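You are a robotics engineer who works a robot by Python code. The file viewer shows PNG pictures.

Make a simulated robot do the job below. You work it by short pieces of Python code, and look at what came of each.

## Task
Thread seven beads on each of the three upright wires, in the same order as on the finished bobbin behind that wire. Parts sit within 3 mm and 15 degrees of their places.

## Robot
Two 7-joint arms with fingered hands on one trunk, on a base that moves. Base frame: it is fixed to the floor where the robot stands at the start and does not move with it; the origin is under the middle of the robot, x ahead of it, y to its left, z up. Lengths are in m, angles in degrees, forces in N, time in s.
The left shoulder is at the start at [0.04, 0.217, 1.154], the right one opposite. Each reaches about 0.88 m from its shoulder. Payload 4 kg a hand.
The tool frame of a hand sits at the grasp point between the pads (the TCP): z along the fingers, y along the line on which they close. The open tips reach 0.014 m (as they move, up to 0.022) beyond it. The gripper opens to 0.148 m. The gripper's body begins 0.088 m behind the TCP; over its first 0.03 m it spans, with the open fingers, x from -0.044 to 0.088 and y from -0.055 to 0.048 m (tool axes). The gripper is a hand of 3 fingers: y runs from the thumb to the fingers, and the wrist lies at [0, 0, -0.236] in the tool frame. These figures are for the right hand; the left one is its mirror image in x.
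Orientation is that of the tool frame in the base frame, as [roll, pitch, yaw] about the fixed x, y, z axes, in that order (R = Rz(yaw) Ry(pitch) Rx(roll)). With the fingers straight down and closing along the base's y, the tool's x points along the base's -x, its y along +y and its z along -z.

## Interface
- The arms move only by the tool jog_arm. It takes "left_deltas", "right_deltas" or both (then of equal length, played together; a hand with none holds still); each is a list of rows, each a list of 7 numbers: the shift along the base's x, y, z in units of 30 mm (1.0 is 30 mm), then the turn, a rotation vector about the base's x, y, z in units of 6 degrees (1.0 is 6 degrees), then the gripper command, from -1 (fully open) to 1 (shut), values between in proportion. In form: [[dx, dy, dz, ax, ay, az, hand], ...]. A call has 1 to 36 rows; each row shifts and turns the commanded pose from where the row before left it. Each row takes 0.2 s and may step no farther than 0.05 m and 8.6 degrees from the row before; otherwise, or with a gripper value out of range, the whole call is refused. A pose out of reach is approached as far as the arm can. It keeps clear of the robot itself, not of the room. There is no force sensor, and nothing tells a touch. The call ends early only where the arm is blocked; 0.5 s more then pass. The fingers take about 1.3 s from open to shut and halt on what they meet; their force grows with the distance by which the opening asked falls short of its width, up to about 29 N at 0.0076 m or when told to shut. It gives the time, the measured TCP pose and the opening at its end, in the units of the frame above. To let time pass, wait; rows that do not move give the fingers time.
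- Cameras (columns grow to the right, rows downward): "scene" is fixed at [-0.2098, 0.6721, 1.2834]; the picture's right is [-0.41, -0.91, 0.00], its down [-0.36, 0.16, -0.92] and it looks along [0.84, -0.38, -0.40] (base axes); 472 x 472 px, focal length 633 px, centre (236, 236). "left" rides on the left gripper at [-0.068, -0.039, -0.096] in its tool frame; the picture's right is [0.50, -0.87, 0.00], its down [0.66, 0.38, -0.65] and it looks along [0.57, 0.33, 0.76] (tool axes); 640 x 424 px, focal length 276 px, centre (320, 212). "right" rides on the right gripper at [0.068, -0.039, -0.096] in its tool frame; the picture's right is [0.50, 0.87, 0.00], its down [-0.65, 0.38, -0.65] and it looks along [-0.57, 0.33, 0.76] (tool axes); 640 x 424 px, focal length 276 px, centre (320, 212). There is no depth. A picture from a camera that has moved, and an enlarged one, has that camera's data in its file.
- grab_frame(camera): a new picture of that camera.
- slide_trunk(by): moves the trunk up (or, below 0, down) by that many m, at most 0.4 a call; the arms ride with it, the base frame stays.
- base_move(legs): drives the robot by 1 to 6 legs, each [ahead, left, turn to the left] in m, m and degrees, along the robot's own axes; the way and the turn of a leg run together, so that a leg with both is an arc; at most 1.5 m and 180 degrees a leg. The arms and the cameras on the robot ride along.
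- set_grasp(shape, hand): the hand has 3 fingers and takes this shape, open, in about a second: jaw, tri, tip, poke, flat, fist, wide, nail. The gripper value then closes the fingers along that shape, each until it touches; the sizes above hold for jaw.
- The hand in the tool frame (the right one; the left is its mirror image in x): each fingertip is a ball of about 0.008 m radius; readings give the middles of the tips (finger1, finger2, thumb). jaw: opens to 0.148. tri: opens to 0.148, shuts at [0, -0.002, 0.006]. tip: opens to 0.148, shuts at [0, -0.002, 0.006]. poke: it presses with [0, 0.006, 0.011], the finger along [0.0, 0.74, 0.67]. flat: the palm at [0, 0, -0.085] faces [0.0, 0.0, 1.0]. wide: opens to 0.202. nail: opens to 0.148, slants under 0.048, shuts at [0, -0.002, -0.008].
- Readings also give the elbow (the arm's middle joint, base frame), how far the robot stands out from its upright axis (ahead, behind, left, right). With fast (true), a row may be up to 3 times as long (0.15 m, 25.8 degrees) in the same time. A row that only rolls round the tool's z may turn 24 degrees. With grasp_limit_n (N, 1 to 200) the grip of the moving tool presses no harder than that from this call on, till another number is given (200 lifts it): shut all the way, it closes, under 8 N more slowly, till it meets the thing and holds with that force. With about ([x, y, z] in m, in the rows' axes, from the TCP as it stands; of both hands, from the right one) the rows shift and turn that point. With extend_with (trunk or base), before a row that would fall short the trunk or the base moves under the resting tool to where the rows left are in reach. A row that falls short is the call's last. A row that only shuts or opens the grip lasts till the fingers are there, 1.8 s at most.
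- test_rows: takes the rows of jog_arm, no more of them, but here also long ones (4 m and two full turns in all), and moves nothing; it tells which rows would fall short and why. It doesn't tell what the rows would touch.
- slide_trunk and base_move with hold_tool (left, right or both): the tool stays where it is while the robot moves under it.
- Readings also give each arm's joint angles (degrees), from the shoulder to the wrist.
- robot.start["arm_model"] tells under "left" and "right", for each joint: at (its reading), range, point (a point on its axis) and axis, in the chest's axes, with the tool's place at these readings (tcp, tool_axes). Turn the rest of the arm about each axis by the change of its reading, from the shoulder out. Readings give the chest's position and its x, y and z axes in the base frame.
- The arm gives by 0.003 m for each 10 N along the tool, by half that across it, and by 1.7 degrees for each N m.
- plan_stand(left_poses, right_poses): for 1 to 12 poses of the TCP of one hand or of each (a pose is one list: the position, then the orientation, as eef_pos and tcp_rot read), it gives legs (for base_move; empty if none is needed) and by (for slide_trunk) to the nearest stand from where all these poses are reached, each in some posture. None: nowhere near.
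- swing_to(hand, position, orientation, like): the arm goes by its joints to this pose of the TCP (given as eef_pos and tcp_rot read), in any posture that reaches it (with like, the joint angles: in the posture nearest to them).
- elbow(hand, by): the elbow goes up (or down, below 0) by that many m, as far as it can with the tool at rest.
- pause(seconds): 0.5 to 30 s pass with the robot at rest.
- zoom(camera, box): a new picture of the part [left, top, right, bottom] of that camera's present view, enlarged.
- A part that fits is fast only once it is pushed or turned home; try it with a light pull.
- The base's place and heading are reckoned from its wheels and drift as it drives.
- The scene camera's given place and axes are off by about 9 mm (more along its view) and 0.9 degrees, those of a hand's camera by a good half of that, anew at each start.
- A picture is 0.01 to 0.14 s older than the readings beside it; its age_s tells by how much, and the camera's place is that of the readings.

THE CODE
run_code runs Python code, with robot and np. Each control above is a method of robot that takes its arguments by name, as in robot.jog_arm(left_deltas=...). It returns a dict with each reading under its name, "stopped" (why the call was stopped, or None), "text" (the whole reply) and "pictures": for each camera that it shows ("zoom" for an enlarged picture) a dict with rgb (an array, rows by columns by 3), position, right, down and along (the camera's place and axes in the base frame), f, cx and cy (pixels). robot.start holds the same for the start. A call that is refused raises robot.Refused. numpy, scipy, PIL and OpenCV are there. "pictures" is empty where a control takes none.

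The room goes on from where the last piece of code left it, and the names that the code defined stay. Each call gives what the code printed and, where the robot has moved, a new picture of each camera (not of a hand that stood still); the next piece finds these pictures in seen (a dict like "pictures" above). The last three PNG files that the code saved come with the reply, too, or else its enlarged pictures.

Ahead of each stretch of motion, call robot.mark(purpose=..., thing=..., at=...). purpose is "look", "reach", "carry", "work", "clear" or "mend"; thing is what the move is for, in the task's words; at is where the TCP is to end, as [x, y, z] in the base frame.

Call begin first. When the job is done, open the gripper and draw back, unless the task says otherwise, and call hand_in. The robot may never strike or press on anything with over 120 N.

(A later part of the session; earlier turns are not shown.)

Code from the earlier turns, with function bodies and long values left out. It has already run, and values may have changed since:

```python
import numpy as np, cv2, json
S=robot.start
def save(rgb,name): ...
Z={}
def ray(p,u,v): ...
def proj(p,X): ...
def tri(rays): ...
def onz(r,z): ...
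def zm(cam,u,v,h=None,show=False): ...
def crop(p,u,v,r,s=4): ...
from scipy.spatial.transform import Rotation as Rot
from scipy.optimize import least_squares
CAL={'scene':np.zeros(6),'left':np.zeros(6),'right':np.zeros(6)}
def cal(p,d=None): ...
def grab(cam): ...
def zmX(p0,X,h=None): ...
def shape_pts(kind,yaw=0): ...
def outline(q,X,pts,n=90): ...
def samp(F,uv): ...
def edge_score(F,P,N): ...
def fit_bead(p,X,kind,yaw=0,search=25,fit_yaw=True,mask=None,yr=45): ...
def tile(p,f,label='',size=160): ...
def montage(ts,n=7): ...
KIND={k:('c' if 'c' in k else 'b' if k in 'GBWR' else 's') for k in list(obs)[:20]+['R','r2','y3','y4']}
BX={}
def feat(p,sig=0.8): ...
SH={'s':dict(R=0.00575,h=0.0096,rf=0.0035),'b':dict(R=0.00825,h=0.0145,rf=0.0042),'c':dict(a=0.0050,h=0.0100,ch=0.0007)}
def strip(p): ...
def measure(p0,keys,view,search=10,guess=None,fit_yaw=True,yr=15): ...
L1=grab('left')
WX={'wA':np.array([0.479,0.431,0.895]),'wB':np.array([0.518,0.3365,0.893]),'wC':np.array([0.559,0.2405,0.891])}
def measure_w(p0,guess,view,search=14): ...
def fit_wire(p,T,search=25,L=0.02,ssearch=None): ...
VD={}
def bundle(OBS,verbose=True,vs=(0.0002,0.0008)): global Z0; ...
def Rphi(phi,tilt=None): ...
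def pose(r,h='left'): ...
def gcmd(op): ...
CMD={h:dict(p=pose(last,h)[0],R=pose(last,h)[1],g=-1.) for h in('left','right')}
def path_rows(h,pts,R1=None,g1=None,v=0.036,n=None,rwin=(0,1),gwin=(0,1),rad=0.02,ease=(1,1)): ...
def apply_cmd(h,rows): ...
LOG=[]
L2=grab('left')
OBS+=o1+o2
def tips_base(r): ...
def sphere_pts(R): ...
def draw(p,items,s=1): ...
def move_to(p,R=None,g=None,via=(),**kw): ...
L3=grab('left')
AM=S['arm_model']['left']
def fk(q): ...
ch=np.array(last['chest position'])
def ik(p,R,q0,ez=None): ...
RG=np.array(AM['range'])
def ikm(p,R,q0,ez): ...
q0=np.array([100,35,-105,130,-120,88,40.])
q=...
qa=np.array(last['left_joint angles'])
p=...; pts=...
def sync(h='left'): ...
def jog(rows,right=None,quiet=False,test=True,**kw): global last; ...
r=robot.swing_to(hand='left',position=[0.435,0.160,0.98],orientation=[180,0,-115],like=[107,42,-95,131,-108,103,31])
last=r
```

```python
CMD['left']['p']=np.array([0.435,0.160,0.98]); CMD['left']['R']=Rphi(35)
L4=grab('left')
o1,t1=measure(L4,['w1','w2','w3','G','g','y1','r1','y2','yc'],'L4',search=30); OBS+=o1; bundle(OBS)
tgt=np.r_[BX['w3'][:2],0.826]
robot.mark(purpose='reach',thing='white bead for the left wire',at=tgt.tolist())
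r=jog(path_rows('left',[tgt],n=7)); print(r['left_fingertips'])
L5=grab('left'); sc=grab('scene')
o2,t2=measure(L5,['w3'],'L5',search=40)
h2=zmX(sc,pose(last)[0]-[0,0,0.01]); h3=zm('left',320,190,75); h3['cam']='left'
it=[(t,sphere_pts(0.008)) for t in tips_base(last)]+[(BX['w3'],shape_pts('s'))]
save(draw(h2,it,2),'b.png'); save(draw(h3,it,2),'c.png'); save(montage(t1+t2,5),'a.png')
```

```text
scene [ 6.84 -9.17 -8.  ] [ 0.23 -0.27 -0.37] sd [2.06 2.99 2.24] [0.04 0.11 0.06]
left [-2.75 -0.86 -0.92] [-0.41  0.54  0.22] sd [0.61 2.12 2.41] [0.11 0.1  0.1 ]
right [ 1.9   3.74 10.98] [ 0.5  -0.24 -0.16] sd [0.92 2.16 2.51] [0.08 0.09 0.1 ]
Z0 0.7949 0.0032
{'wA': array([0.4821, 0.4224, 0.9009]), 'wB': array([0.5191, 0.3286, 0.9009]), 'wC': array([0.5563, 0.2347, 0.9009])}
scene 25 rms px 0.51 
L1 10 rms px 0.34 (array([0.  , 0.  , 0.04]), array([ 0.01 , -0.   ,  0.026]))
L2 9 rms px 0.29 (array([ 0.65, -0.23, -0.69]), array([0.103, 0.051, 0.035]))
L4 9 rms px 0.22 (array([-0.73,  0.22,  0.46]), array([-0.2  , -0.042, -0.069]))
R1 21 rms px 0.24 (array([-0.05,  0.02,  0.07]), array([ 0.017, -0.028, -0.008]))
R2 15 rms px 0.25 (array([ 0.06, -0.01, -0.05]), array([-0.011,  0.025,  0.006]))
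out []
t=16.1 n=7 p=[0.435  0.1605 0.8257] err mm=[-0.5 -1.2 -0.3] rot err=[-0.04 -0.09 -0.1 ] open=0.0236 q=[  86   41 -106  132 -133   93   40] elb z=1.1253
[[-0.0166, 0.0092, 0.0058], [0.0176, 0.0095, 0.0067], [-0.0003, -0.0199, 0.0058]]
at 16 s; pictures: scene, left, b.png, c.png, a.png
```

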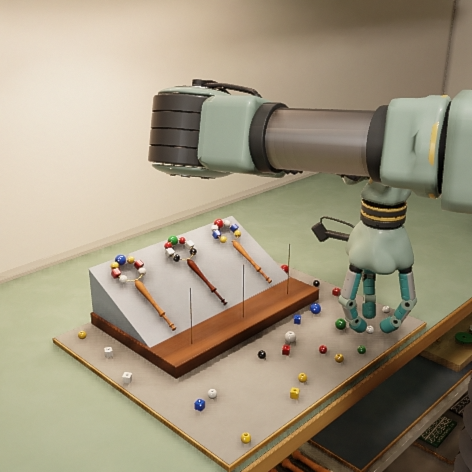

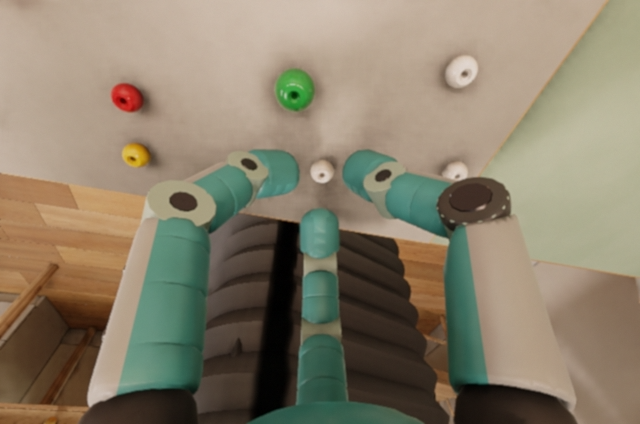

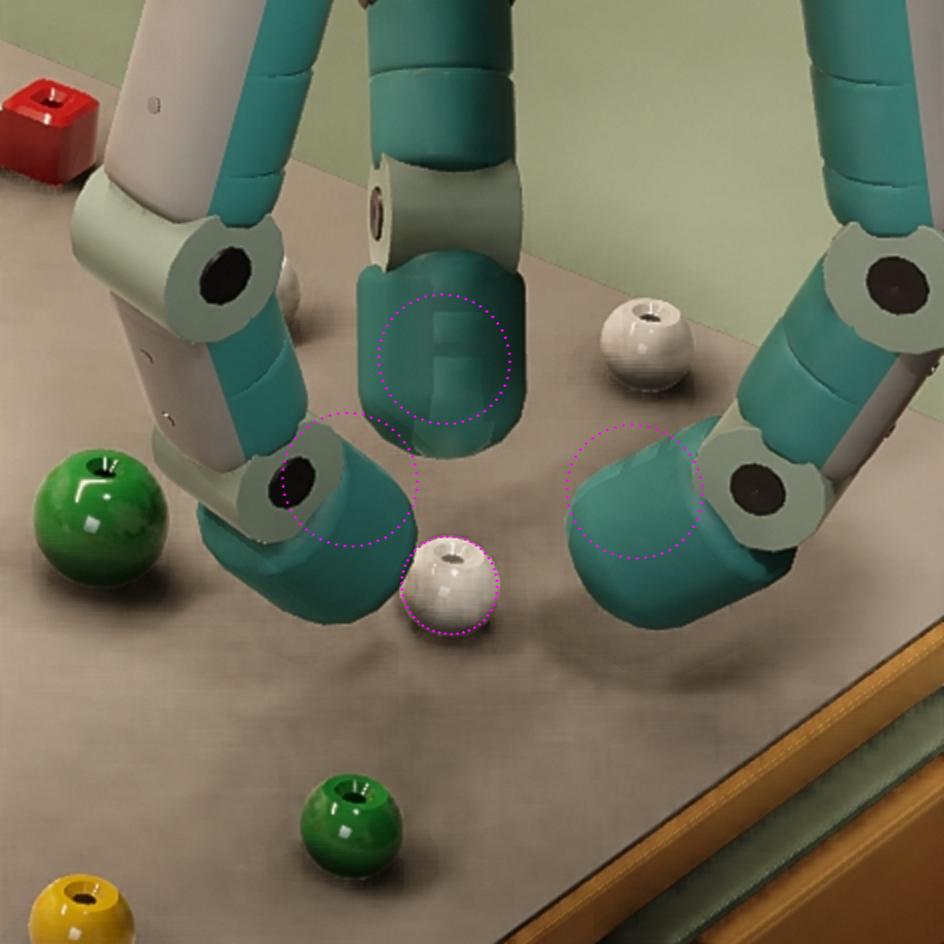

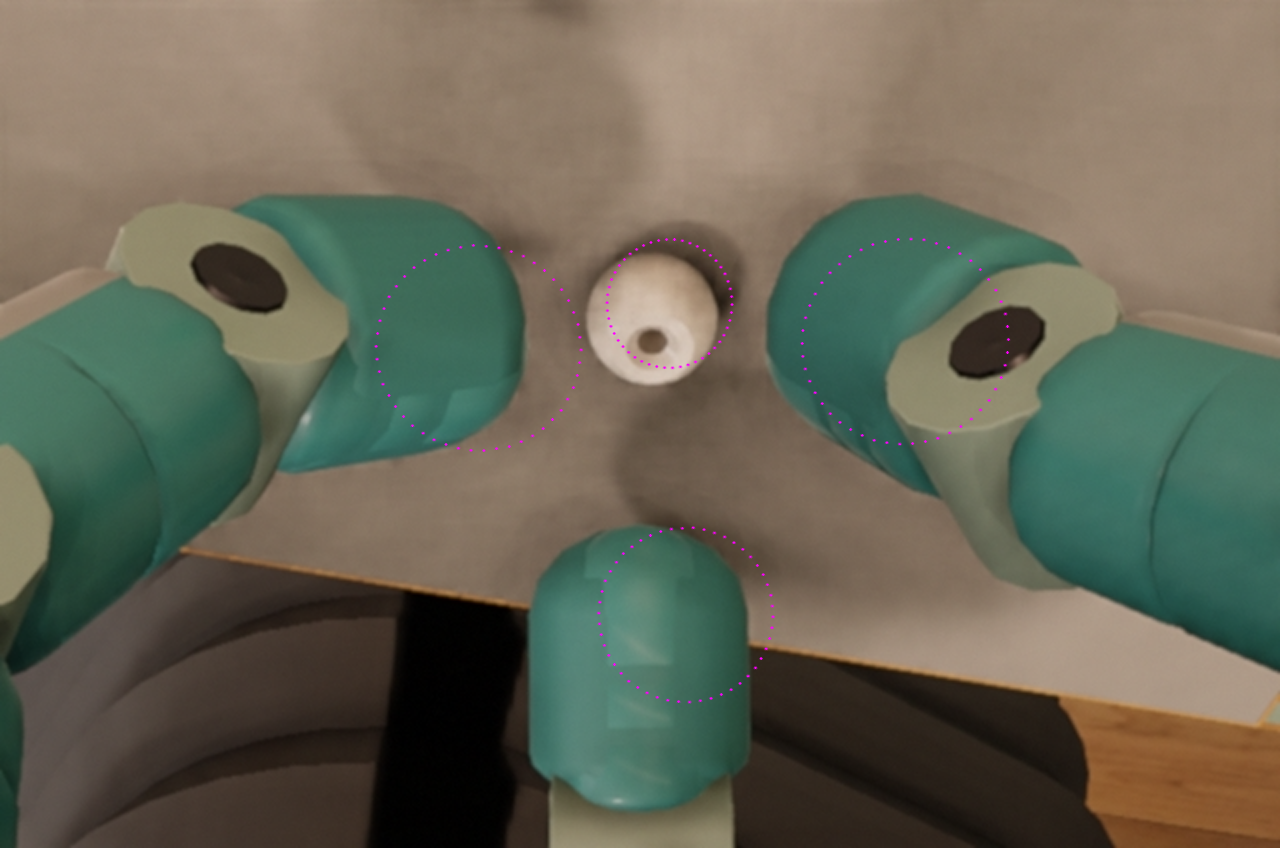

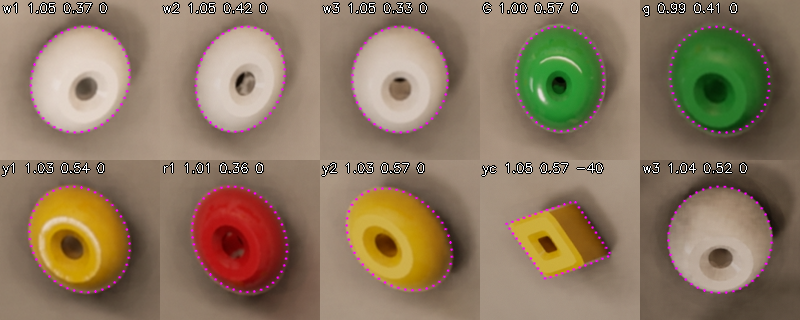

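```python
READ={'L1':None,'L5':last}
def capfind(p,uv,r=22):
    im=np.asarray(p['rgb']).astype(float); g=im[...,1]; u,v=int(uv[0]),int(uv[1])
    u0,v0=max(u-r,0),max(v-r,0); sub=g[v0:v+r,u0:u+r]
    lo=np.median(g[v-2:v+3,u-1:u+2]); hi=np.percentile(sub,80); m=(sub<(lo+hi)/2).astype(np.uint8)
    m=cv2.morphologyEx(m,cv2.MORPH_OPEN,np.ones((3,3),np.uint8))
    n,lab=cv2.connectedComponents(m); l=lab[v-v0,u-u0]; ys,xs=np.nonzero(lab==l)
    hull=cv2.convexHull(np.stack([xs,ys],1)); M=cv2.moments(hull)
    return np.array([M['m10']/M['m00']+u0+.5,M['m01']/M['m00']+v0+.5]),len(xs)
h4=zm('left',320,200,125); h4['cam']='left'
FO=[]  # finger, joint, side, picture, uv, view
def addcap(view,p,fi,j,side,uv,r=22,auto=True):
    c,n=capfind(p,uv,r) if auto else (np.array(uv,float),0); print(view,p['cam'],fi,j,np.round(uv,1),c.round(1),n); FO.append(dict(view=view,p=strip(p),fi=fi,j=j,side=side,uv=c))
print([np.degrees(np.arctan2(*(t-pose(last)[0])[1::-1])).round() for t in tips_base(last)])
def up(p,p0,u,v): return proj(p,ray(p0,u,v)[0]+ray(p0,u,v)[1])
# finger index as in the readings; side +1: the cap faces anticlockwise seen from above
addcap('L5',h3,1,'D',-1,(239/2,277/2),35); addcap('L5',h3,0,'D',+1,(997/2,342/2),35)
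addcap('L5',h4,1,'P',-1,up(h4,L5,183,201),35)
addcap('L5',h2,1,'P',+1,(113,137.5)); addcap('L5',h2,1,'D',+1,(145.5,241)); addcap('L5',h2,0,'D',+1,(188,106.5),auto=False)
addcap('L5',h2,2,'P',-1,(448.5,143)); addcap('L5',h2,2,'D',-1,(379,244.5))
o3,t3=measure(L5,['w1','w2','G','y1','r1'][1:],'L5',search=40)
save(montage(t3,4),'a.png'); save(h4['rgb'],'b.png')
save(np.hstack([Z[30]['rgb'],Z[31]['rgb']]),'c.png')
for p,r in[(S['pictures']['left'],S),(L5,last)]:
    t,R=pose(r); print(R.inv().apply(p['position']-t),R.inv().apply([p['right'],p['down'],p['along']]).round(4))
```

```text
[np.float64(94.0), np.float64(-143.0), np.float64(-24.0)]
L5 left 1 D [119.5 138.5] [120.  139.3] 1182
L5 left 0 D [498.5 171. ] [498.2 171.4] 1265
L5 left 1 P [ 87.6 213.6] [ 88.5 215. ] 1240
L5 scene 1 P [113.  137.5] [112.9 138.2] 537
L5 scene 1 D [145.5 241. ] [145.9 241.6] 439
L5 scene 0 D [188.  106.5] [188.  106.5] 0
L5 scene 2 P [448.5 143. ] [448.9 142.7] 712
L5 scene 2 D [379.  244.5] [378.9 245. ] 568
[-0.06716068 -0.03908911 -0.09824929] [[ 0.5013 -0.8652  0.0022]
 [ 0.656   0.3784 -0.6532]
 [ 0.5644  0.3288  0.7572]]
[-0.06790839 -0.03693379 -0.09663569] [[ 5.020e-01 -8.649e-01 -1.000e-04]
 [ 6.552e-01  3.804e-01 -6.527e-01]
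 [ 5.644e-01  3.276e-01  7.577e-01]]
at 16 s; pictures: a.png, b.png, c.png
```

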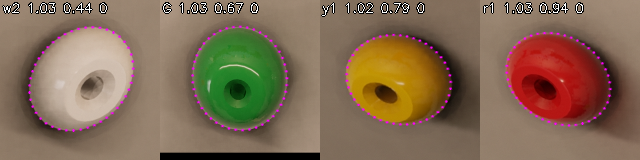

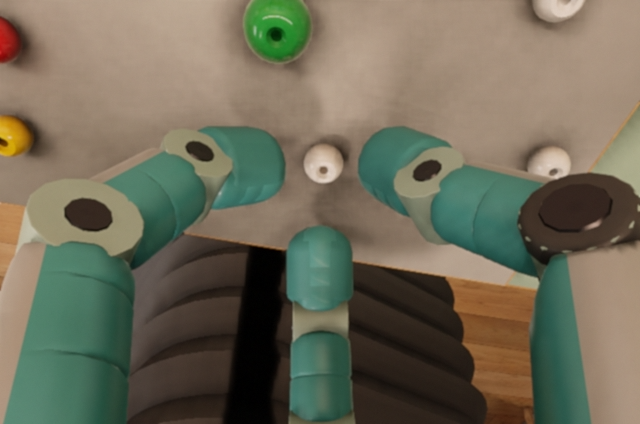

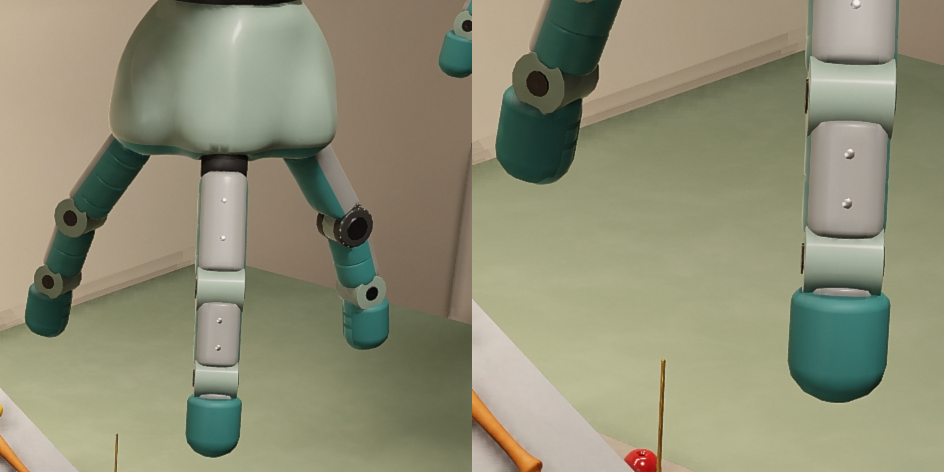

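```python
for o,fi in zip(FO,[0,2,0,0,0,2,1,1]): o['fi']=fi
OBS+=o2+o3
MT=np.array([-0.068,-0.039,-0.096])
al=np.array([0.5644,0.3282,0.7575]); ri=np.array([0.5016,-0.8651,0.]); al/=np.linalg.norm(al); ri-=al*(ri@al); ri/=np.linalg.norm(ri)
MR=np.stack([ri,np.cross(al,ri),al],1)
def tool_of(p):
    R=np.stack([p['right'],p['down'],p['along']],1); Rt=Rot.from_matrix(R@MR.T); return np.array(p['position'])-Rt.apply(MT),Rt
bundle(OBS,vs=(0.0015,0.003))
print(LOG)
for nm,p in dict(L1=L1,L2=L2,L3=L3,L4=L4,L5=L5).items():
    t,R=tool_of(p); s=f'{nm} cam-derived {t.round(4)} {R.as_euler("xyz",degrees=True).round(2)}'
    if nm in VD:
        t,R=tool_of(cal(p,VD[nm])); s+=f'  resected {t.round(4)} {R.as_euler("xyz",degrees=True).round(2)}'
    print(s)
```

```text
scene [ 5.48 -8.39 -8.96] [ 0.24 -0.12 -0.31] sd [3.58 3.08 5.04] [0.05 0.2  0.09]
left [-2.04 -0.64 -0.18] [-0.4   0.47  0.32] sd [1.5  2.36 2.48] [0.15 0.17 0.18]
right [2.5  2.25 9.26] [ 0.49 -0.33 -0.05] sd [2.05 2.47 3.32] [0.15 0.18 0.19]
Z0 0.794 0.0034
{'wA': array([0.4819, 0.4219, 0.9002]), 'wB': array([0.5188, 0.3278, 0.9002]), 'wC': array([0.5557, 0.2337, 0.9002])}
scene 25 rms px 0.49 
L1 10 rms px 0.31 (array([-0.02, -0.05, -0.17]), array([ 0.039, -0.017,  0.071]))
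L2 9 rms px 0.3 (array([ 0.13,  0.  , -0.54]), array([0.05 , 0.058, 0.055]))
L4 9 rms px 0.2 (array([-1.67,  1.14,  0.86]), array([-0.105,  0.02 , -0.011]))
L5 5 rms px 0.17 (array([ 1.14, -1.2 , -0.16]), array([-0.054,  0.015, -0.059]))
R1 21 rms px 0.22 (array([-0.66,  0.71,  0.78]), array([ 0.093, -0.049, -0.023]))
R2 15 rms px 0.25 (array([ 1.04, -0.39,  0.1 ]), array([-0.014, -0.007,  0.014]))
out []
[(5.7, array([0.43192558, 0.15815288, 0.92      ]), array([0.4339, 0.1583, 0.9209])), (6.9, array([0.43308954, 0.16036124, 0.8251    ]), array([0.4347, 0.158 , 0.8842])), (8.2, array([0.435, 0.16 , 0.98 ]), array([0.4342, 0.1616, 0.9796])), (16.1, array([0.43549512, 0.16169545, 0.826     ]), array([0.435 , 0.1605, 0.8257]))]
L1 cam-derived [0.3876 0.33   1.0669] [-179.92   -0.2  -179.92]  resected [0.3878 0.3299 1.0669] [-179.87   -0.19 -179.98]
L2 cam-derived [0.4318 0.158  0.9227] [ 1.7970e+02  1.2000e-01 -1.1522e+02]  resected [0.4323 0.158  0.923 ] [ 1.7979e+02  1.2000e-01 -1.1523e+02]
L3 cam-derived [0.4334 0.1585 0.8848] [ 1.7958e+02  5.0000e-02 -1.1526e+02]
L4 cam-derived [0.436  0.1599 0.9814] [-1.7993e+02 -1.2000e-01 -1.1501e+02]  resected [0.4338 0.1604 0.9816] [-179.97   -0.21 -114.99]
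L5 cam-derived [0.4332 0.1613 0.8263] [-179.86   -0.   -115.1 ]  resected [0.4346 0.1608 0.8257] [-1.7991e+02 -4.0000e-02 -1.1504e+02]
at 16 s; pictures: none, as the robot has not moved
```

```python
def vcal(p,view): return cal(p,CAL[p['cam']]+VD.get(view,0)) if p['cam']!='scene' else cal(p)
ft=np.array(last['left_fingertips']); rad=np.hypot(ft[:,0],ft[:,1]); print(rad)
Rt=tool_of(cal(L5,VD['L5']))[1]; Rt=Rphi(34.95)
TH=np.radians([150,30,270])
def cap_tool(fi,r,z,w,side):
    a=TH[fi]; return np.array([r*np.cos(a)+side*w*np.sin(a), r*np.sin(a)-side*w*np.cos(a), z])
def res(x):
    c=np.r_[x[:2],0.8257]; r=[]
    for o in FO:
        rr,zz,w=x[2:5] if o['j']=='D' else x[5:8]
        X=c+Rt.apply(cap_tool(o['fi'],rr+x[8+o['fi']]*(1 if o['j']=='D' else .6),zz,w,o['side']))
        r.append((proj(vcal(o['p'],'L5'),X)-o['uv'])/0.7)
    return np.r_[np.concatenate(r),(x[8:11]-(rad-rad.mean()))/0.0004]
o=least_squares(res,[0.435,0.161,0.03,-0.003,0.009,0.042,-0.025,0.009,0,0,0],x_scale=1e-3); print(o.x.round(4),o.fun.round(1))
print('sd',np.sqrt(np.diag(np.linalg.inv(o.jac.T@o.jac))).round(4))
xf=o.x; HC=np.r_[xf[:2],0.8257]; print('bead',BX['w3'],'centre',HC)
# open hand: camera fixed in the tool
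q5=vcal(L5,'L5'); qt=dict(position=Rt.inv().apply(q5['position']-HC),right=Rt.inv().apply(q5['right']),down=Rt.inv().apply(q5['down']),along=Rt.inv().apply(q5['along']),f=L5['f'],cx=320,cy=212); print(qt)
cs=[capfind(L1,uv,22)[0] for uv in[(112,115),(528,114),(93,193)]]; print(cs)
def res2(x): return np.r_[proj(qt,cap_tool(0,x[0],x[1],xf[4],-1))-cs[0],proj(qt,cap_tool(2,x[0],x[1],xf[4],1))-cs[1],proj(qt,cap_tool(0,x[2],x[3],xf[7],-1))-cs[2]]
o2_=least_squares(res2,[0.08,-0.01,0.07,-0.03],x_scale=1e-3); print(o2_.x.round(4),o2_.fun.round(2))
rD1,zD1=o2_.x[:2]
for zt in np.arange(0.004,0.0121,0.001): print(round(zt,3),np.hypot(0.082-rD1,zt-zD1).round(4),np.hypot(rad.mean()-xf[2],zt-xf[3]).round(4))
```

```text
[0.01897894 0.02000025 0.01990226]
[ 4.319e-01  1.592e-01  3.500e-02 -5.900e-03  9.200e-03  4.920e-02
 -3.540e-02  9.100e-03  3.100e-03  2.000e-04 -3.300e-03] [ -5.2   6.1  -0.7 -14.7   1.7   1.2   2.6   2.1   4.2  -7.1   1.5  12.7
   5.   -1.    0.6 -12.3   9.3  -0.4  -8.9]
sd [0.0001 0.0001 0.0002 0.0001 0.0001 0.0002 0.0002 0.0002 0.0003 0.0003
 0.0003]
bead [0.43453028 0.16089464 0.79883352] centre [0.4318502 0.1591814 0.8257   ]
{'position': array([-0.07225058, -0.03915048, -0.09575385]), 'right': array([ 0.50091824, -0.86542522, -0.01095881]), 'down': array([ 0.6481595 ,  0.38349314, -0.6578923 ]), 'along': array([0.57355922, 0.3224472 , 0.75303229]), 'f': 275.8, 'cx': 320, 'cy': 212}
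[array([113.99431818, 116.33712121]), array([530.46273292, 114.97412008]), array([ 93.86099086, 193.53583454])]
[ 0.0804 -0.0111  0.0691 -0.043 ] [ 0.85  0.41  0.84 -0.47 -0.    0.  ]
0.004 0.0152 0.0183
0.005 0.0162 0.0188
0.006 0.0172 0.0194
0.007 0.0182 0.0201
0.008 0.0192 0.0207
0.009 0.0202 0.0214
0.01 0.0212 0.0221
0.011 0.0222 0.0228
0.012 0.0232 0.0236
at 16 s; pictures: none, as the robot has not moved
```

```python
Rt=tool_of(cal(L5,VD['L5']))[1]
def res(x):
    c=np.r_[x[:2],0.8257]; r=[]
    for o in FO:
        rr,zz,w=x[2:5] if o['j']=='D' else x[5:8]
        if o['fi']==2: rr,zz=x[11:13]
        X=c+Rt.apply(cap_tool(o['fi'],rr+x[8+o['fi']]*(1 if o['j']=='D' else .6),zz,w,o['side']))
        r.append((proj(vcal(o['p'],'L5'),X)-o['uv'])/0.7)
    return np.r_[np.concatenate(r),(x[8:11]-(rad-rad.mean()))/0.0004]
o=least_squares(res,[0.435,0.161,0.03,-0.003,0.009,0.042,-0.025,0.009,0,0,0,0.03,-0.005],x_scale=1e-3); print(o.x.round(4),o.fun.round(1))
print('sd',np.sqrt(np.diag(np.linalg.inv(o.jac.T@o.jac))).round(4))
xf=o.x; HC=np.r_[xf[:2],0.8257]; print('bead',BX['w3'],'centre',HC)
qt=dict(position=Rt.inv().apply(q5['position']-HC),right=Rt.inv().apply(q5['right']),down=Rt.inv().apply(q5['down']),along=Rt.inv().apply(q5['along']),f=L5['f'],cx=320,cy=212); print(qt)
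o2_=least_squares(res2,[0.08,-0.01,0.07,-0.03],x_scale=1e-3); print(o2_.x.round(4),o2_.fun.round(2))
rD1,zD1=o2_.x[:2]
for zt in np.arange(0.004,0.0121,0.001): print(round(zt,3),np.hypot(0.082-rD1,zt-zD1).round(4),np.hypot(rad.mean()-xf[2],zt-xf[3]).round(4),np.hypot(rad.mean()-xf[11],zt-xf[12]).round(4))
it=[(HC+Rt.apply(t),sphere_pts(0.008)) for t in ft]+[(BX['w3'],shape_pts('s'))]
def drawv(p,view,it,s=2):
    old=CAL[p['cam']].copy()
    if p['cam']!='scene': CAL[p['cam']]=old+VD[view]
    im=draw(p,it,s); CAL[p['cam']]=old; return im
save(drawv(h2,'L5',it),'b.png'); save(drawv(h3,'L5',it),'c.png')
```

```text
[ 4.321e-01  1.607e-01  3.650e-02 -3.700e-03  8.100e-03  4.990e-02
 -3.560e-02  9.000e-03 -3.000e-04  1.000e-04  3.000e-04  3.160e-02
 -8.600e-03] [ 0.4  0.3 -0.4 -0.5 -0.1  0.1  0.   0.3 -0.6  0.2  0.3 -0.7 -0.2 -0.1
  0.5 -0.   0.8 -0.8  0. ]
sd [0.0001 0.0001 0.0003 0.0002 0.0001 0.0002 0.0002 0.0002 0.0003 0.0003
 0.0004 0.0004 0.0002]
bead [0.43453028 0.16089464 0.79883352] centre [0.43210624 0.16073109 0.8257    ]
{'position': array([-0.07067147, -0.03973943, -0.09573492]), 'right': array([ 0.5010313 , -0.86538   , -0.00922443]), 'down': array([ 0.64853771,  0.38250048, -0.65809743]), 'along': array([0.5730327 , 0.32374502, 0.75287628]), 'f': 275.8, 'cx': 320, 'cy': 212}
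[ 0.0799 -0.011   0.0674 -0.0433] [-2.61  0.37 -2.62 -0.28 -0.    0.  ]
0.004 0.0152 0.0186 0.0174
0.005 0.0161 0.019 0.0182
0.006 0.0171 0.0195 0.0189
0.007 0.0181 0.02 0.0197
0.008 0.0191 0.0205 0.0205
0.009 0.0201 0.0211 0.0213
0.01 0.0211 0.0217 0.0222
0.011 0.0221 0.0224 0.023
0.012 0.0231 0.0231 0.0239
at 16 s; pictures: b.png, c.png
```

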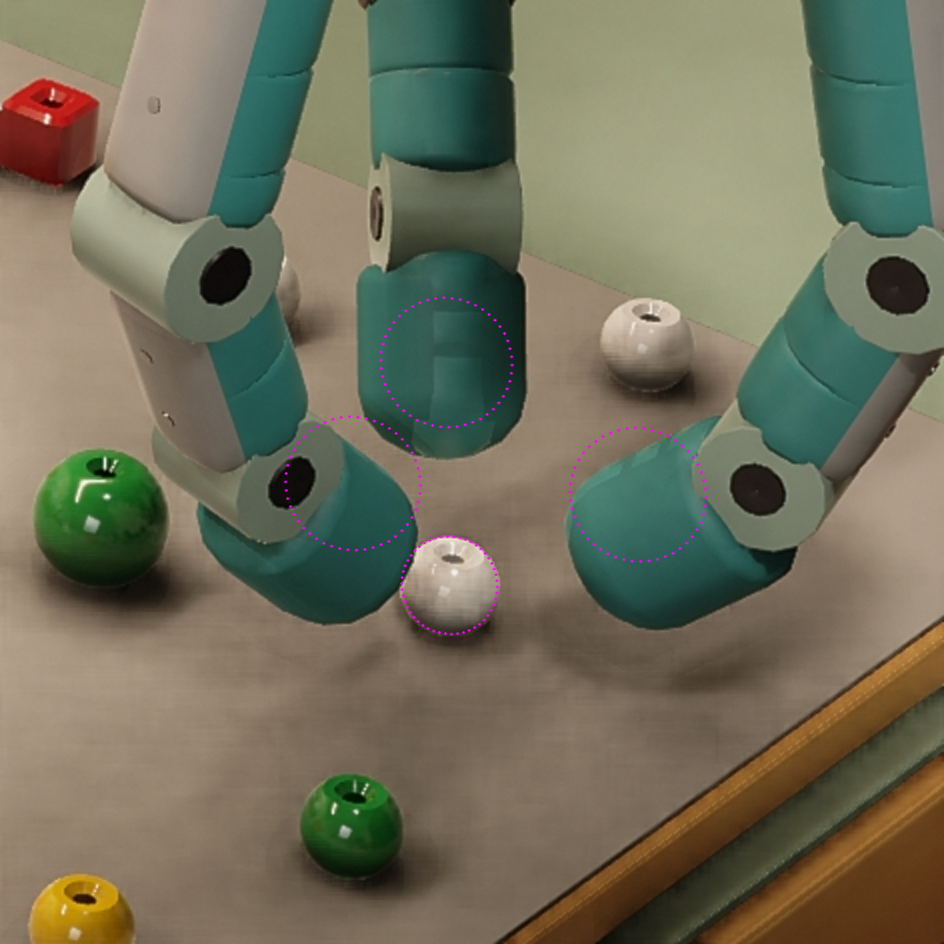

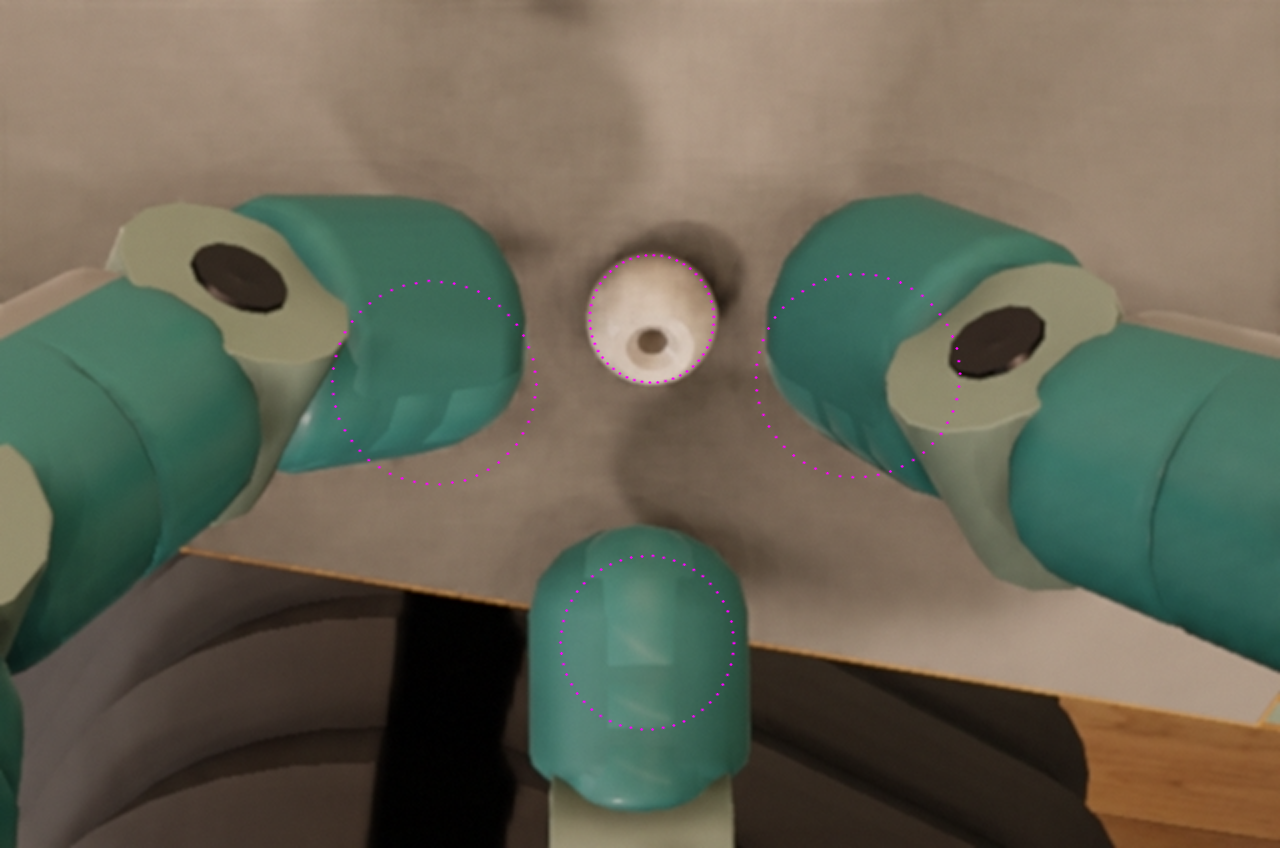

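```python
MTRUE=qt['position']+[0,0,-0.0055]
CL0=MR.T@(MTRUE-MT); print(CL0)
def bundle(OBS,verbose=True,vs=(0.0013,0.0015)):
    global Z0
    bk=sorted({o['k'] for o in OBS if o['k'] in KIND}); wk=sorted({o['k'] for o in OBS if o['k'] not in KIND})
    views=sorted({o['view'] for o in OBS if o['p']['cam']!='scene'}); cams=['scene','left','right']
    x0=np.r_[np.concatenate([CAL[c] for c in cams]),Z0,np.ravel([BX0[k][:2] for k in bk]),np.ravel([WX[k] for k in wk]),np.ravel([VD.get(v,np.zeros(6)) for v in views])]
    def unpack(x):
        C={c:x[6*i:6*i+6] for i,c in enumerate(cams)}; z0=x[18]; i=19; X={}
        for k in bk: X[k]=np.r_[x[i:i+2],z0+SH[KIND[k]]['h']/2]; i+=2
        for k in wk: X[k]=x[i:i+3]; i+=3
        return C,z0,X,{v:x[i+6*j:i+6*j+6] for j,v in enumerate(views)}
    def res(x,split=False):
        C,z0,X,V=unpack(x); r=[]; cache={}
        for o in OBS:
            p=o['p']; v=o['view']
            if v not in cache: cache[v]=cal(p,C[p['cam']]+V.get(v,0))
            q=dict(cache[v]); q.update(f=p['f'],cx=p['cx'],cy=p['cy'])
            r.append((proj(q,X[o['k']])-o['uv'])/o.get('sig',0.7))
        if split: return r
        pr=[C['scene']/np.r_[.006,.006,.009,[.012]*3],(C['left']-np.r_[CL0,0,0,0])/np.r_[[.0001]*3,[.007]*3],C['right']/np.r_[[.005]*3,[.007]*3]]
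        pr+=[V[v]/np.r_[[vs[0]]*3,[vs[1]]*3] for v in views]
        for v,t in VCMD.items():
            p=[o['p'] for o in OBS if o['view']==v][0]; q=cal(p,C['left']+V[v]); R=tool_of(cal(p,V[v]))[1]
            pr.append((q['position']-R.apply(MTRUE)-t)/0.0006)
        tz=[X[k][2] for k in wk if k in('wA','wB','wC')]
        pr+=[(np.array(tz)-np.mean(tz))/0.0005]
        return np.concatenate(r+pr)
    o=least_squares(res,x0,loss='soft_l1',f_scale=2.0,x_scale=1e-3)
    C,z0,X,V=unpack(o.x); CAL.update({c:C[c].copy() for c in C}); Z0=z0; VD.update(V)
    for k in bk: BX[k]=X[k]; BX0[k]=X[k].copy()
    for k in wk: WX[k]=X[k].copy()
    if verbose:
        for i,c in enumerate(cams): print(c,(C[c][:3]*1e3).round(2),np.degrees(C[c][3:]).round(2))
        print('Z0',round(z0,4),{k:X[k].round(4) for k in wk})
        r=res(o.x,True)
        for v in ['scene']+views:
            e=np.array([ri*ob.get('sig',0.7) for ri,ob in zip(r,OBS) if ob['view']==v]); print(v,len(e),'rms px',np.sqrt((e**2).mean()).round(2),'' if v=='scene' else ((V[v][:3]*1e3).round(2),np.degrees(V[v][3:]).round(3)))
        for v,t in VCMD.items():
            p=[o['p'] for o in OBS if o['view']==v][0]; q=cal(p,C['left']+V[v]); R=tool_of(cal(p,V[v]))[1]; print(v,'true-cmd',((q['position']-R.apply(MTRUE)-t)*1e3).round(2))
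        print('out',[(ob['view'],ob['k'],(ri*ob.get('sig',0.7)).round(1)) for ri,ob in zip(r,OBS) if np.abs(ri).max()>3])
BX0={k:v.copy() for k,v in BX.items()}
VCMD={'L4':np.array([0.435,0.160,0.98]),'L5':CMD['left']['p'].copy()}
d=BX['w3']-HC
bundle(OBS)
tgt=np.r_[CMD['left']['p'][:2]+d[:2],0.8150]; print(tgt,BX['w3'])
robot.mark(purpose='reach',thing='white bead for the left wire',at=tgt.tolist())
r=jog(path_rows('left',[tgt],n=3)); print(r['left_fingertips'])
sc=grab('scene'); L6=grab('left')
h2=zmX(sc,BX['w3']+[0,0,0.01]); h3=zm('left',320,190,75); h3['cam']='left'
save(draw(h2,[],2),'b.png'); save(draw(h3,[],2),'c.png')
```

```text
[-0.00070503  0.00138616 -0.00571571]
scene [  5.21 -14.76  -3.56] [ 0.23 -0.16 -0.31]
left [-0.71  1.37 -5.72] [-0.41  0.46  0.29]
right [1.26 7.65 9.28] [ 0.49 -0.34 -0.07]
Z0 0.8005 {'wA': array([0.485 , 0.4209, 0.9061]), 'wB': array([0.5217, 0.3275, 0.9061]), 'wC': array([0.5585, 0.2339, 0.9061])}
scene 25 rms px 0.51 
L1 10 rms px 0.33 (array([-2.53, -1.49,  0.18]), array([ 0.054, -0.023,  0.049]))
L2 9 rms px 0.3 (array([ 0.46, -0.93, -0.62]), array([0.03 , 0.038, 0.042]))
L4 9 rms px 0.21 (array([-1.18,  0.31,  1.28]), array([-0.039, -0.009, -0.03 ]))
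L5 5 rms px 0.19 (array([ 1.36, -1.54, -0.64]), array([-0.019,  0.022, -0.048]))
R1 21 rms px 0.22 (array([-0.08,  0.45,  0.47]), array([ 0.045, -0.013, -0.014]))
R2 15 rms px 0.23 (array([ 0.16, -0.03, -0.01]), array([-0.025, -0.002,  0.011]))
L4 true-cmd [-0.58  0.28  0.66]
L5 true-cmd [-0.26 -0.7  -0.2 ]
out []
[0.43791916 0.161859   0.815     ] [0.4380292  0.16148535 0.80525944]
t=17.2 n=3 p=[0.4371 0.1624 0.8153] err mm=[-0.8  0.5  0.3] rot err=[ 0.05 -0.13 -0.1 ] open=0.0236 q=[  85   41 -107  130 -134   92   39] elb z=1.1208
[[-0.0166, 0.0092, 0.0058], [0.0176, 0.0095, 0.0067], [-0.0003, -0.0199, 0.0058]]
at 17 s; pictures: scene, left, b.png, c.png
```

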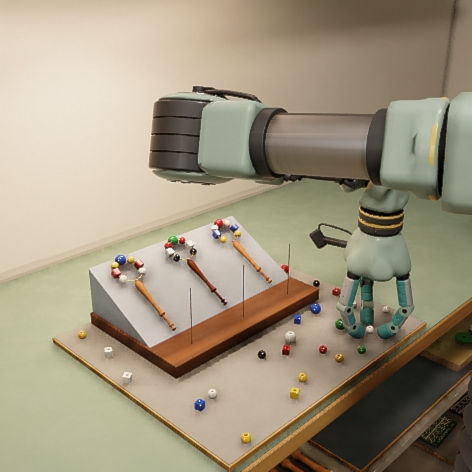

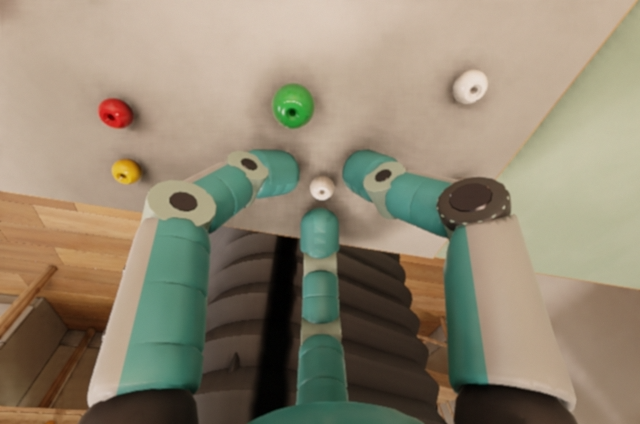

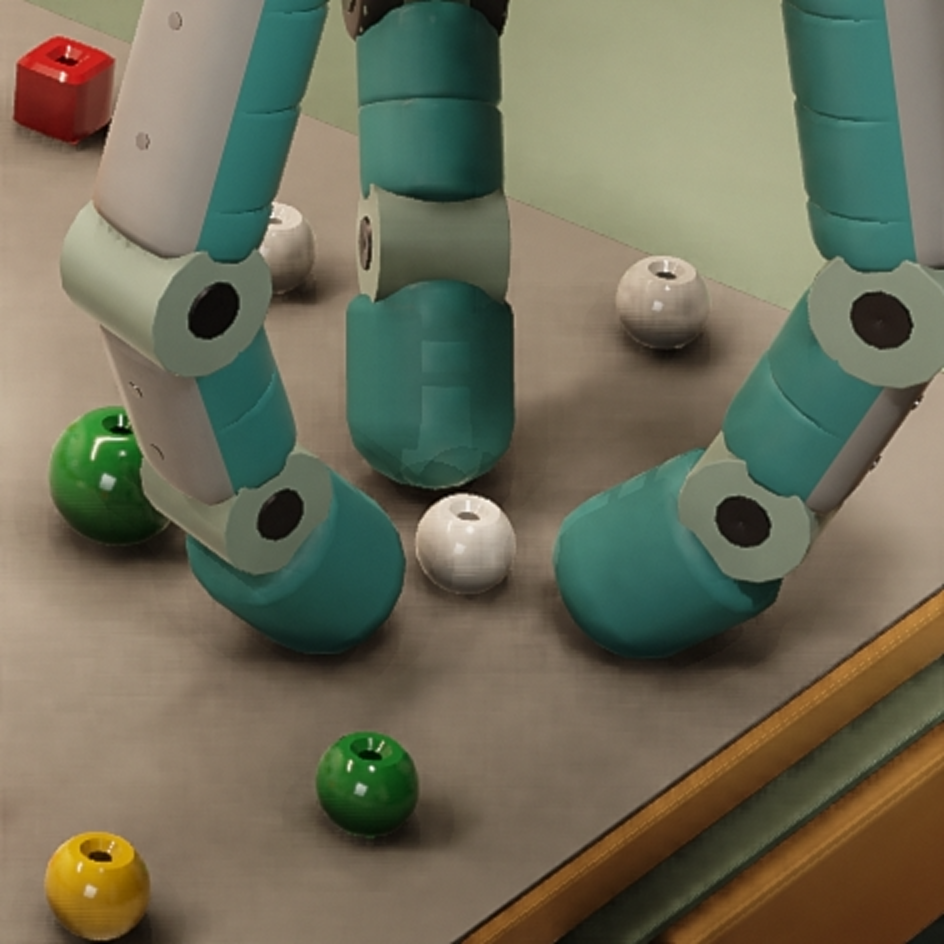

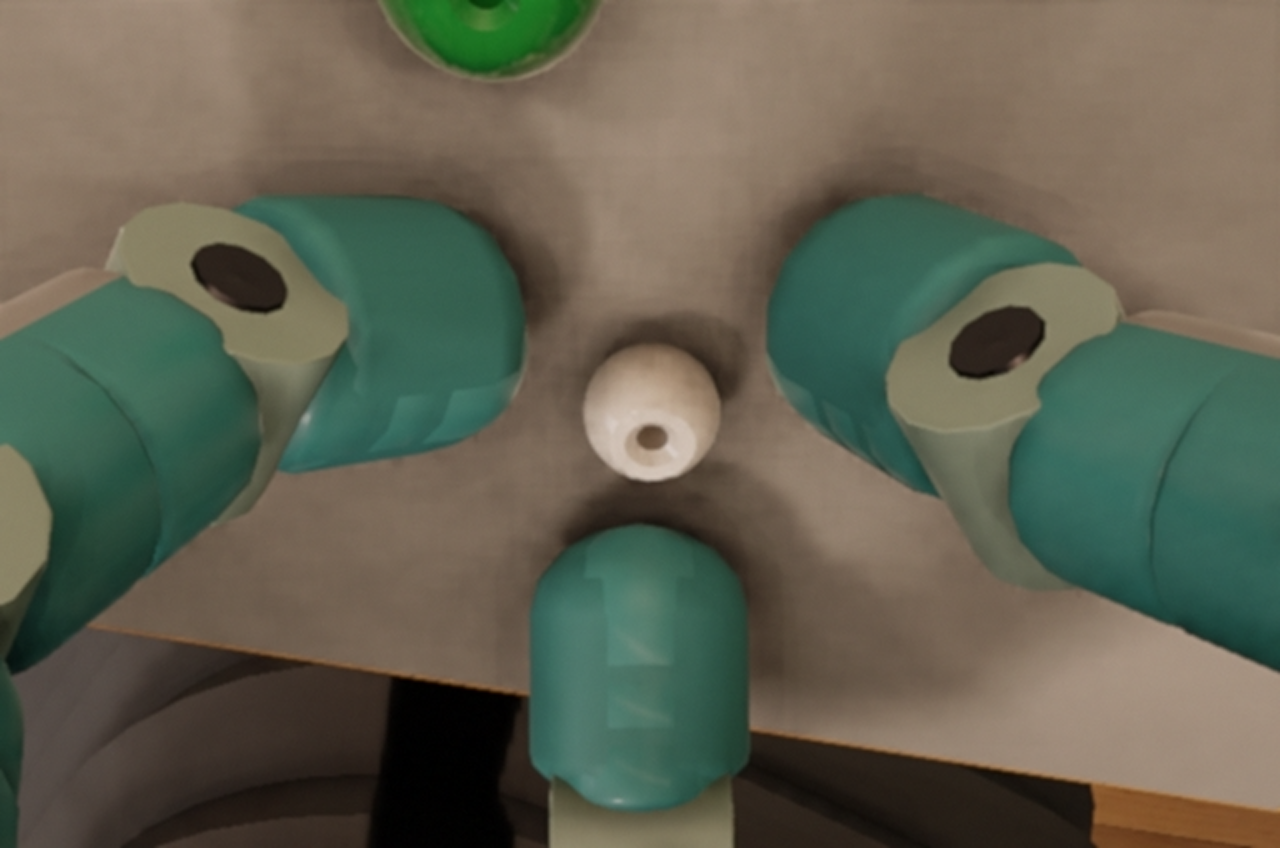

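```python
o6,t6=measure(L6,['w3','w2','G','y1','r1'],'L6',search=40); OBS+=o6; VCMD['L6']=CMD['left']['p'].copy()
bundle(OBS)
robot.mark(purpose='reach',thing='white bead for the left wire',at=CMD['left']['p'].tolist())
r=jog([[0,0,0,0,0,0,1.0]],grasp_limit_n=5); print(r['left_fingertips']); print(r['text'])
sc=grab('scene'); L7=grab('left')
h2=zmX(sc,BX['w3']+[0,0,0.01]); h3=zm('left',320,190); h3['cam']='left'
save(draw(h2,[(BX['w3'],shape_pts('s'))],2),'b.png'); save(draw(h3,[],2),'c.png')
```

```text
scene [  5.31 -15.17  -2.14] [ 0.23 -0.16 -0.31]
left [-0.7   1.36 -5.71] [-0.39  0.43  0.27]
right [1.43 7.94 9.85] [ 0.48 -0.35 -0.08]
Z0 0.801 {'wA': array([0.4852, 0.4207, 0.9064]), 'wB': array([0.5218, 0.3274, 0.9064]), 'wC': array([0.5585, 0.234 , 0.9064])}
scene 25 rms px 0.51 
L1 10 rms px 0.34 (array([-2.53, -1.62,  0.1 ]), array([ 0.05 , -0.008,  0.057]))
L2 9 rms px 0.37 (array([ 0.5 , -0.92, -0.84]), array([0.03 , 0.062, 0.055]))
L4 9 rms px 0.24 (array([-1.1 ,  0.29,  1.18]), array([-0.033,  0.011, -0.019]))
L5 5 rms px 0.29 (array([ 1.36, -1.43, -1.01]), array([-0.014,  0.058, -0.032]))
L6 5 rms px 0.71 (array([ 1.34, -0.93,  2.1 ]), array([ 0.002, -0.087, -0.046]))
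R1 21 rms px 0.22 (array([-0.01,  0.33,  0.34]), array([ 0.045, -0.01 , -0.014]))
R2 15 rms px 0.24 (array([0.1 , 0.1 , 0.13]), array([-0.025, -0.005,  0.01 ]))
L4 true-cmd [-0.43  0.23  0.71]
L5 true-cmd [-0.07 -0.67  0.14]
L6 true-cmd [-0.5   0.26 -0.09]
out []
t=18.7 n=1 p=[0.4371 0.1623 0.8153] err mm=[-0.8  0.4  0.3] rot err=[-0.04 -0.09 -0.2 ] open=0.0066 q=[  85   41 -107  130 -134   92   39] elb z=1.1208
[[-0.0096, 0.005, 0.0055], [0.009, 0.0049, 0.0059], [0.0004, -0.01, 0.0065]]
time: 18.7
left_eef_pos: [0.4371, 0.1623, 0.8153]
left_tcp_rot: [-179.9, 0.0, -115.2]
left_opening: 0.0066
left_shape: jaw
left_fingertips: [[-0.0096, 0.005, 0.0055], [0.009, 0.0049, 0.0059], [0.0004, -0.01, 0.0065]]
left_joint angles: [85.1, 40.7, -106.7, 130.4, -133.9, 92.5, 39.4]
left_elbow: [0.4121, 0.4322, 1.1208]
right_eef_pos: [0.4092, -0.1722, 1.1504]
right_tcp_rot: [180.0, 0.0, -145.0]
right_opening: 0.1479
right_shape: jaw
right_fingertips: [[0.0709, 0.0416, 0.0065], [-0.0717, 0.0414, 0.0059], [-0.0005, -0.0826, 0.0061]]
right_joint angles: [120.5, 41.6, -78.4, 122.2, -99.1, 128.9, 96.0]
right_elbow: [0.3677, -0.4367, 1.3057]
left joints allow a turn about the tool's z of: [230.0, -160.0]
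trunk travel left (down, up): [-0.325, 0.181]
robot x, y, heading: [0.0787, -0.0013, -0.1]
stands out: [0.449, 0.276, 0.504, 0.506]
chest position: [0.0845, 0.0011, 1.1536]
chest axes: [[1.0, -0.0009, -0.0039], [0.0009, 1.0, 0.0], [0.0039, 0.0, 1.0]]
at 19 s; pictures: scene, left, b.png, c.png
```

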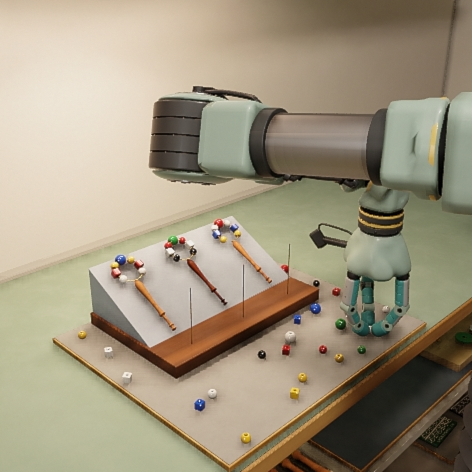

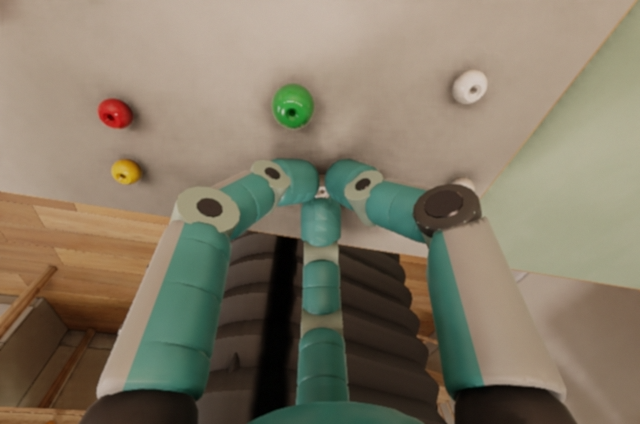

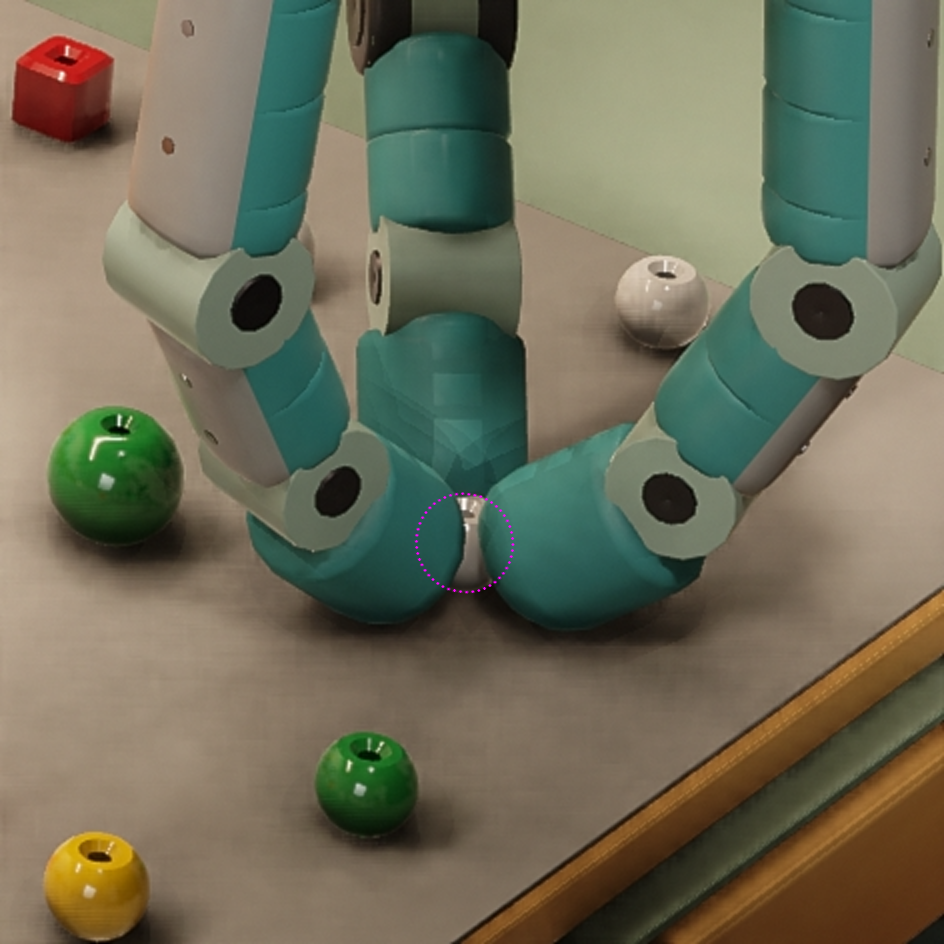

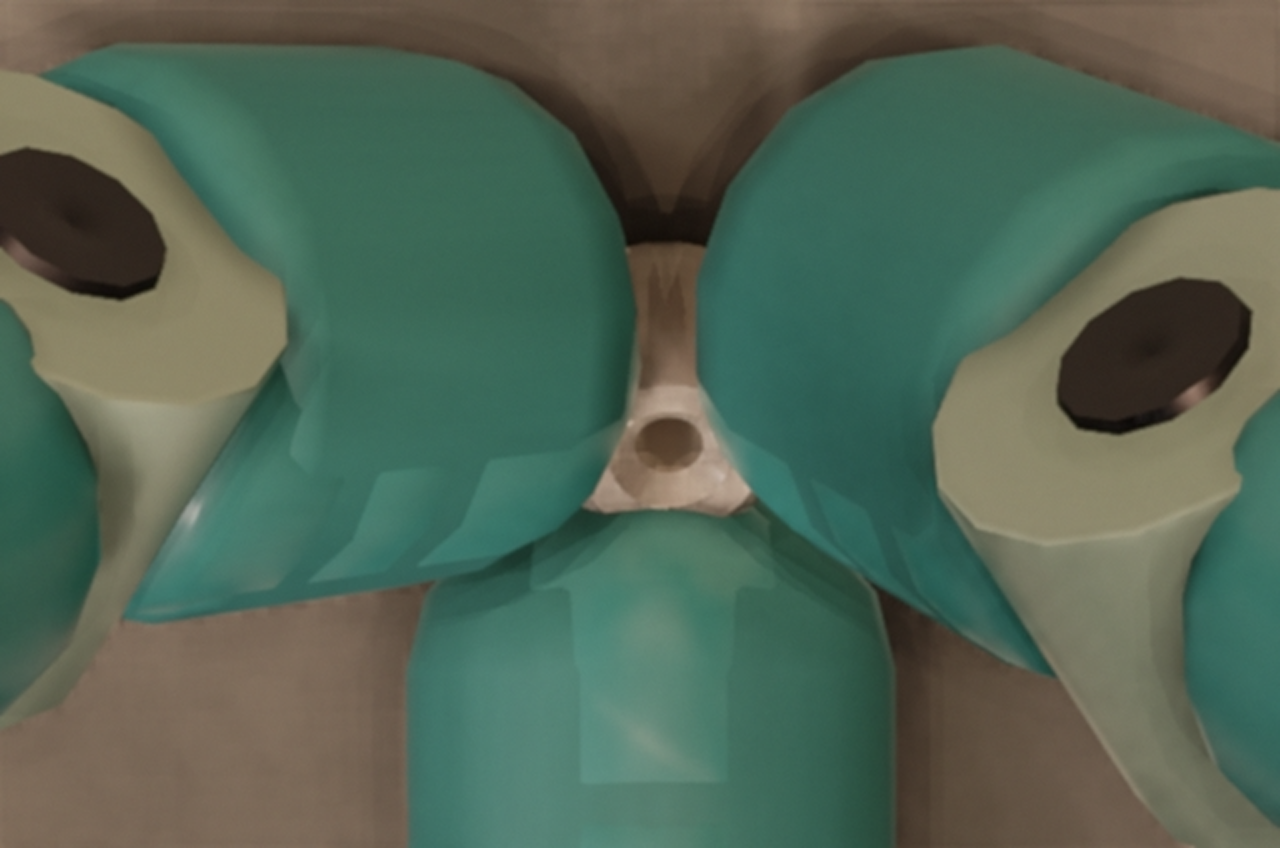

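```python
hA=h3
robot.mark(purpose='carry',thing='white bead to the left wire',at=(CMD['left']['p']+[0,0,0.02]).tolist())
r=jog(path_rows('left',[CMD['left']['p']+[0,0,0.02]],n=3)); print(r['left_fingertips'])
sc=grab('scene')
h2=zmX(sc,BX['w3']+[0,0,0.02]); h3=zm('left',320,190); h3['cam']='left'
save(draw(h2,[(BX['w3']+[0,0,0.02],shape_pts('s'))],2),'b.png'); save(np.hstack([crop(hA,334,200,80,4),crop(h3,334,200,80,4)]),'c.png')
```

```text
t=19.8 n=3 p=[0.4392 0.161  0.8344] err mm=[ 1.3 -0.9 -0.6] rot err=[-0.04 -0.09 -0.2 ] open=0.0068 q=[  89   41 -107  132 -131   93   40] elb z=1.1392
[[-0.009, 0.005, 0.0058], [0.009, 0.0049, 0.0059], [0.0004, -0.01, 0.0065]]
at 20 s; pictures: scene, left, b.png, c.png
```

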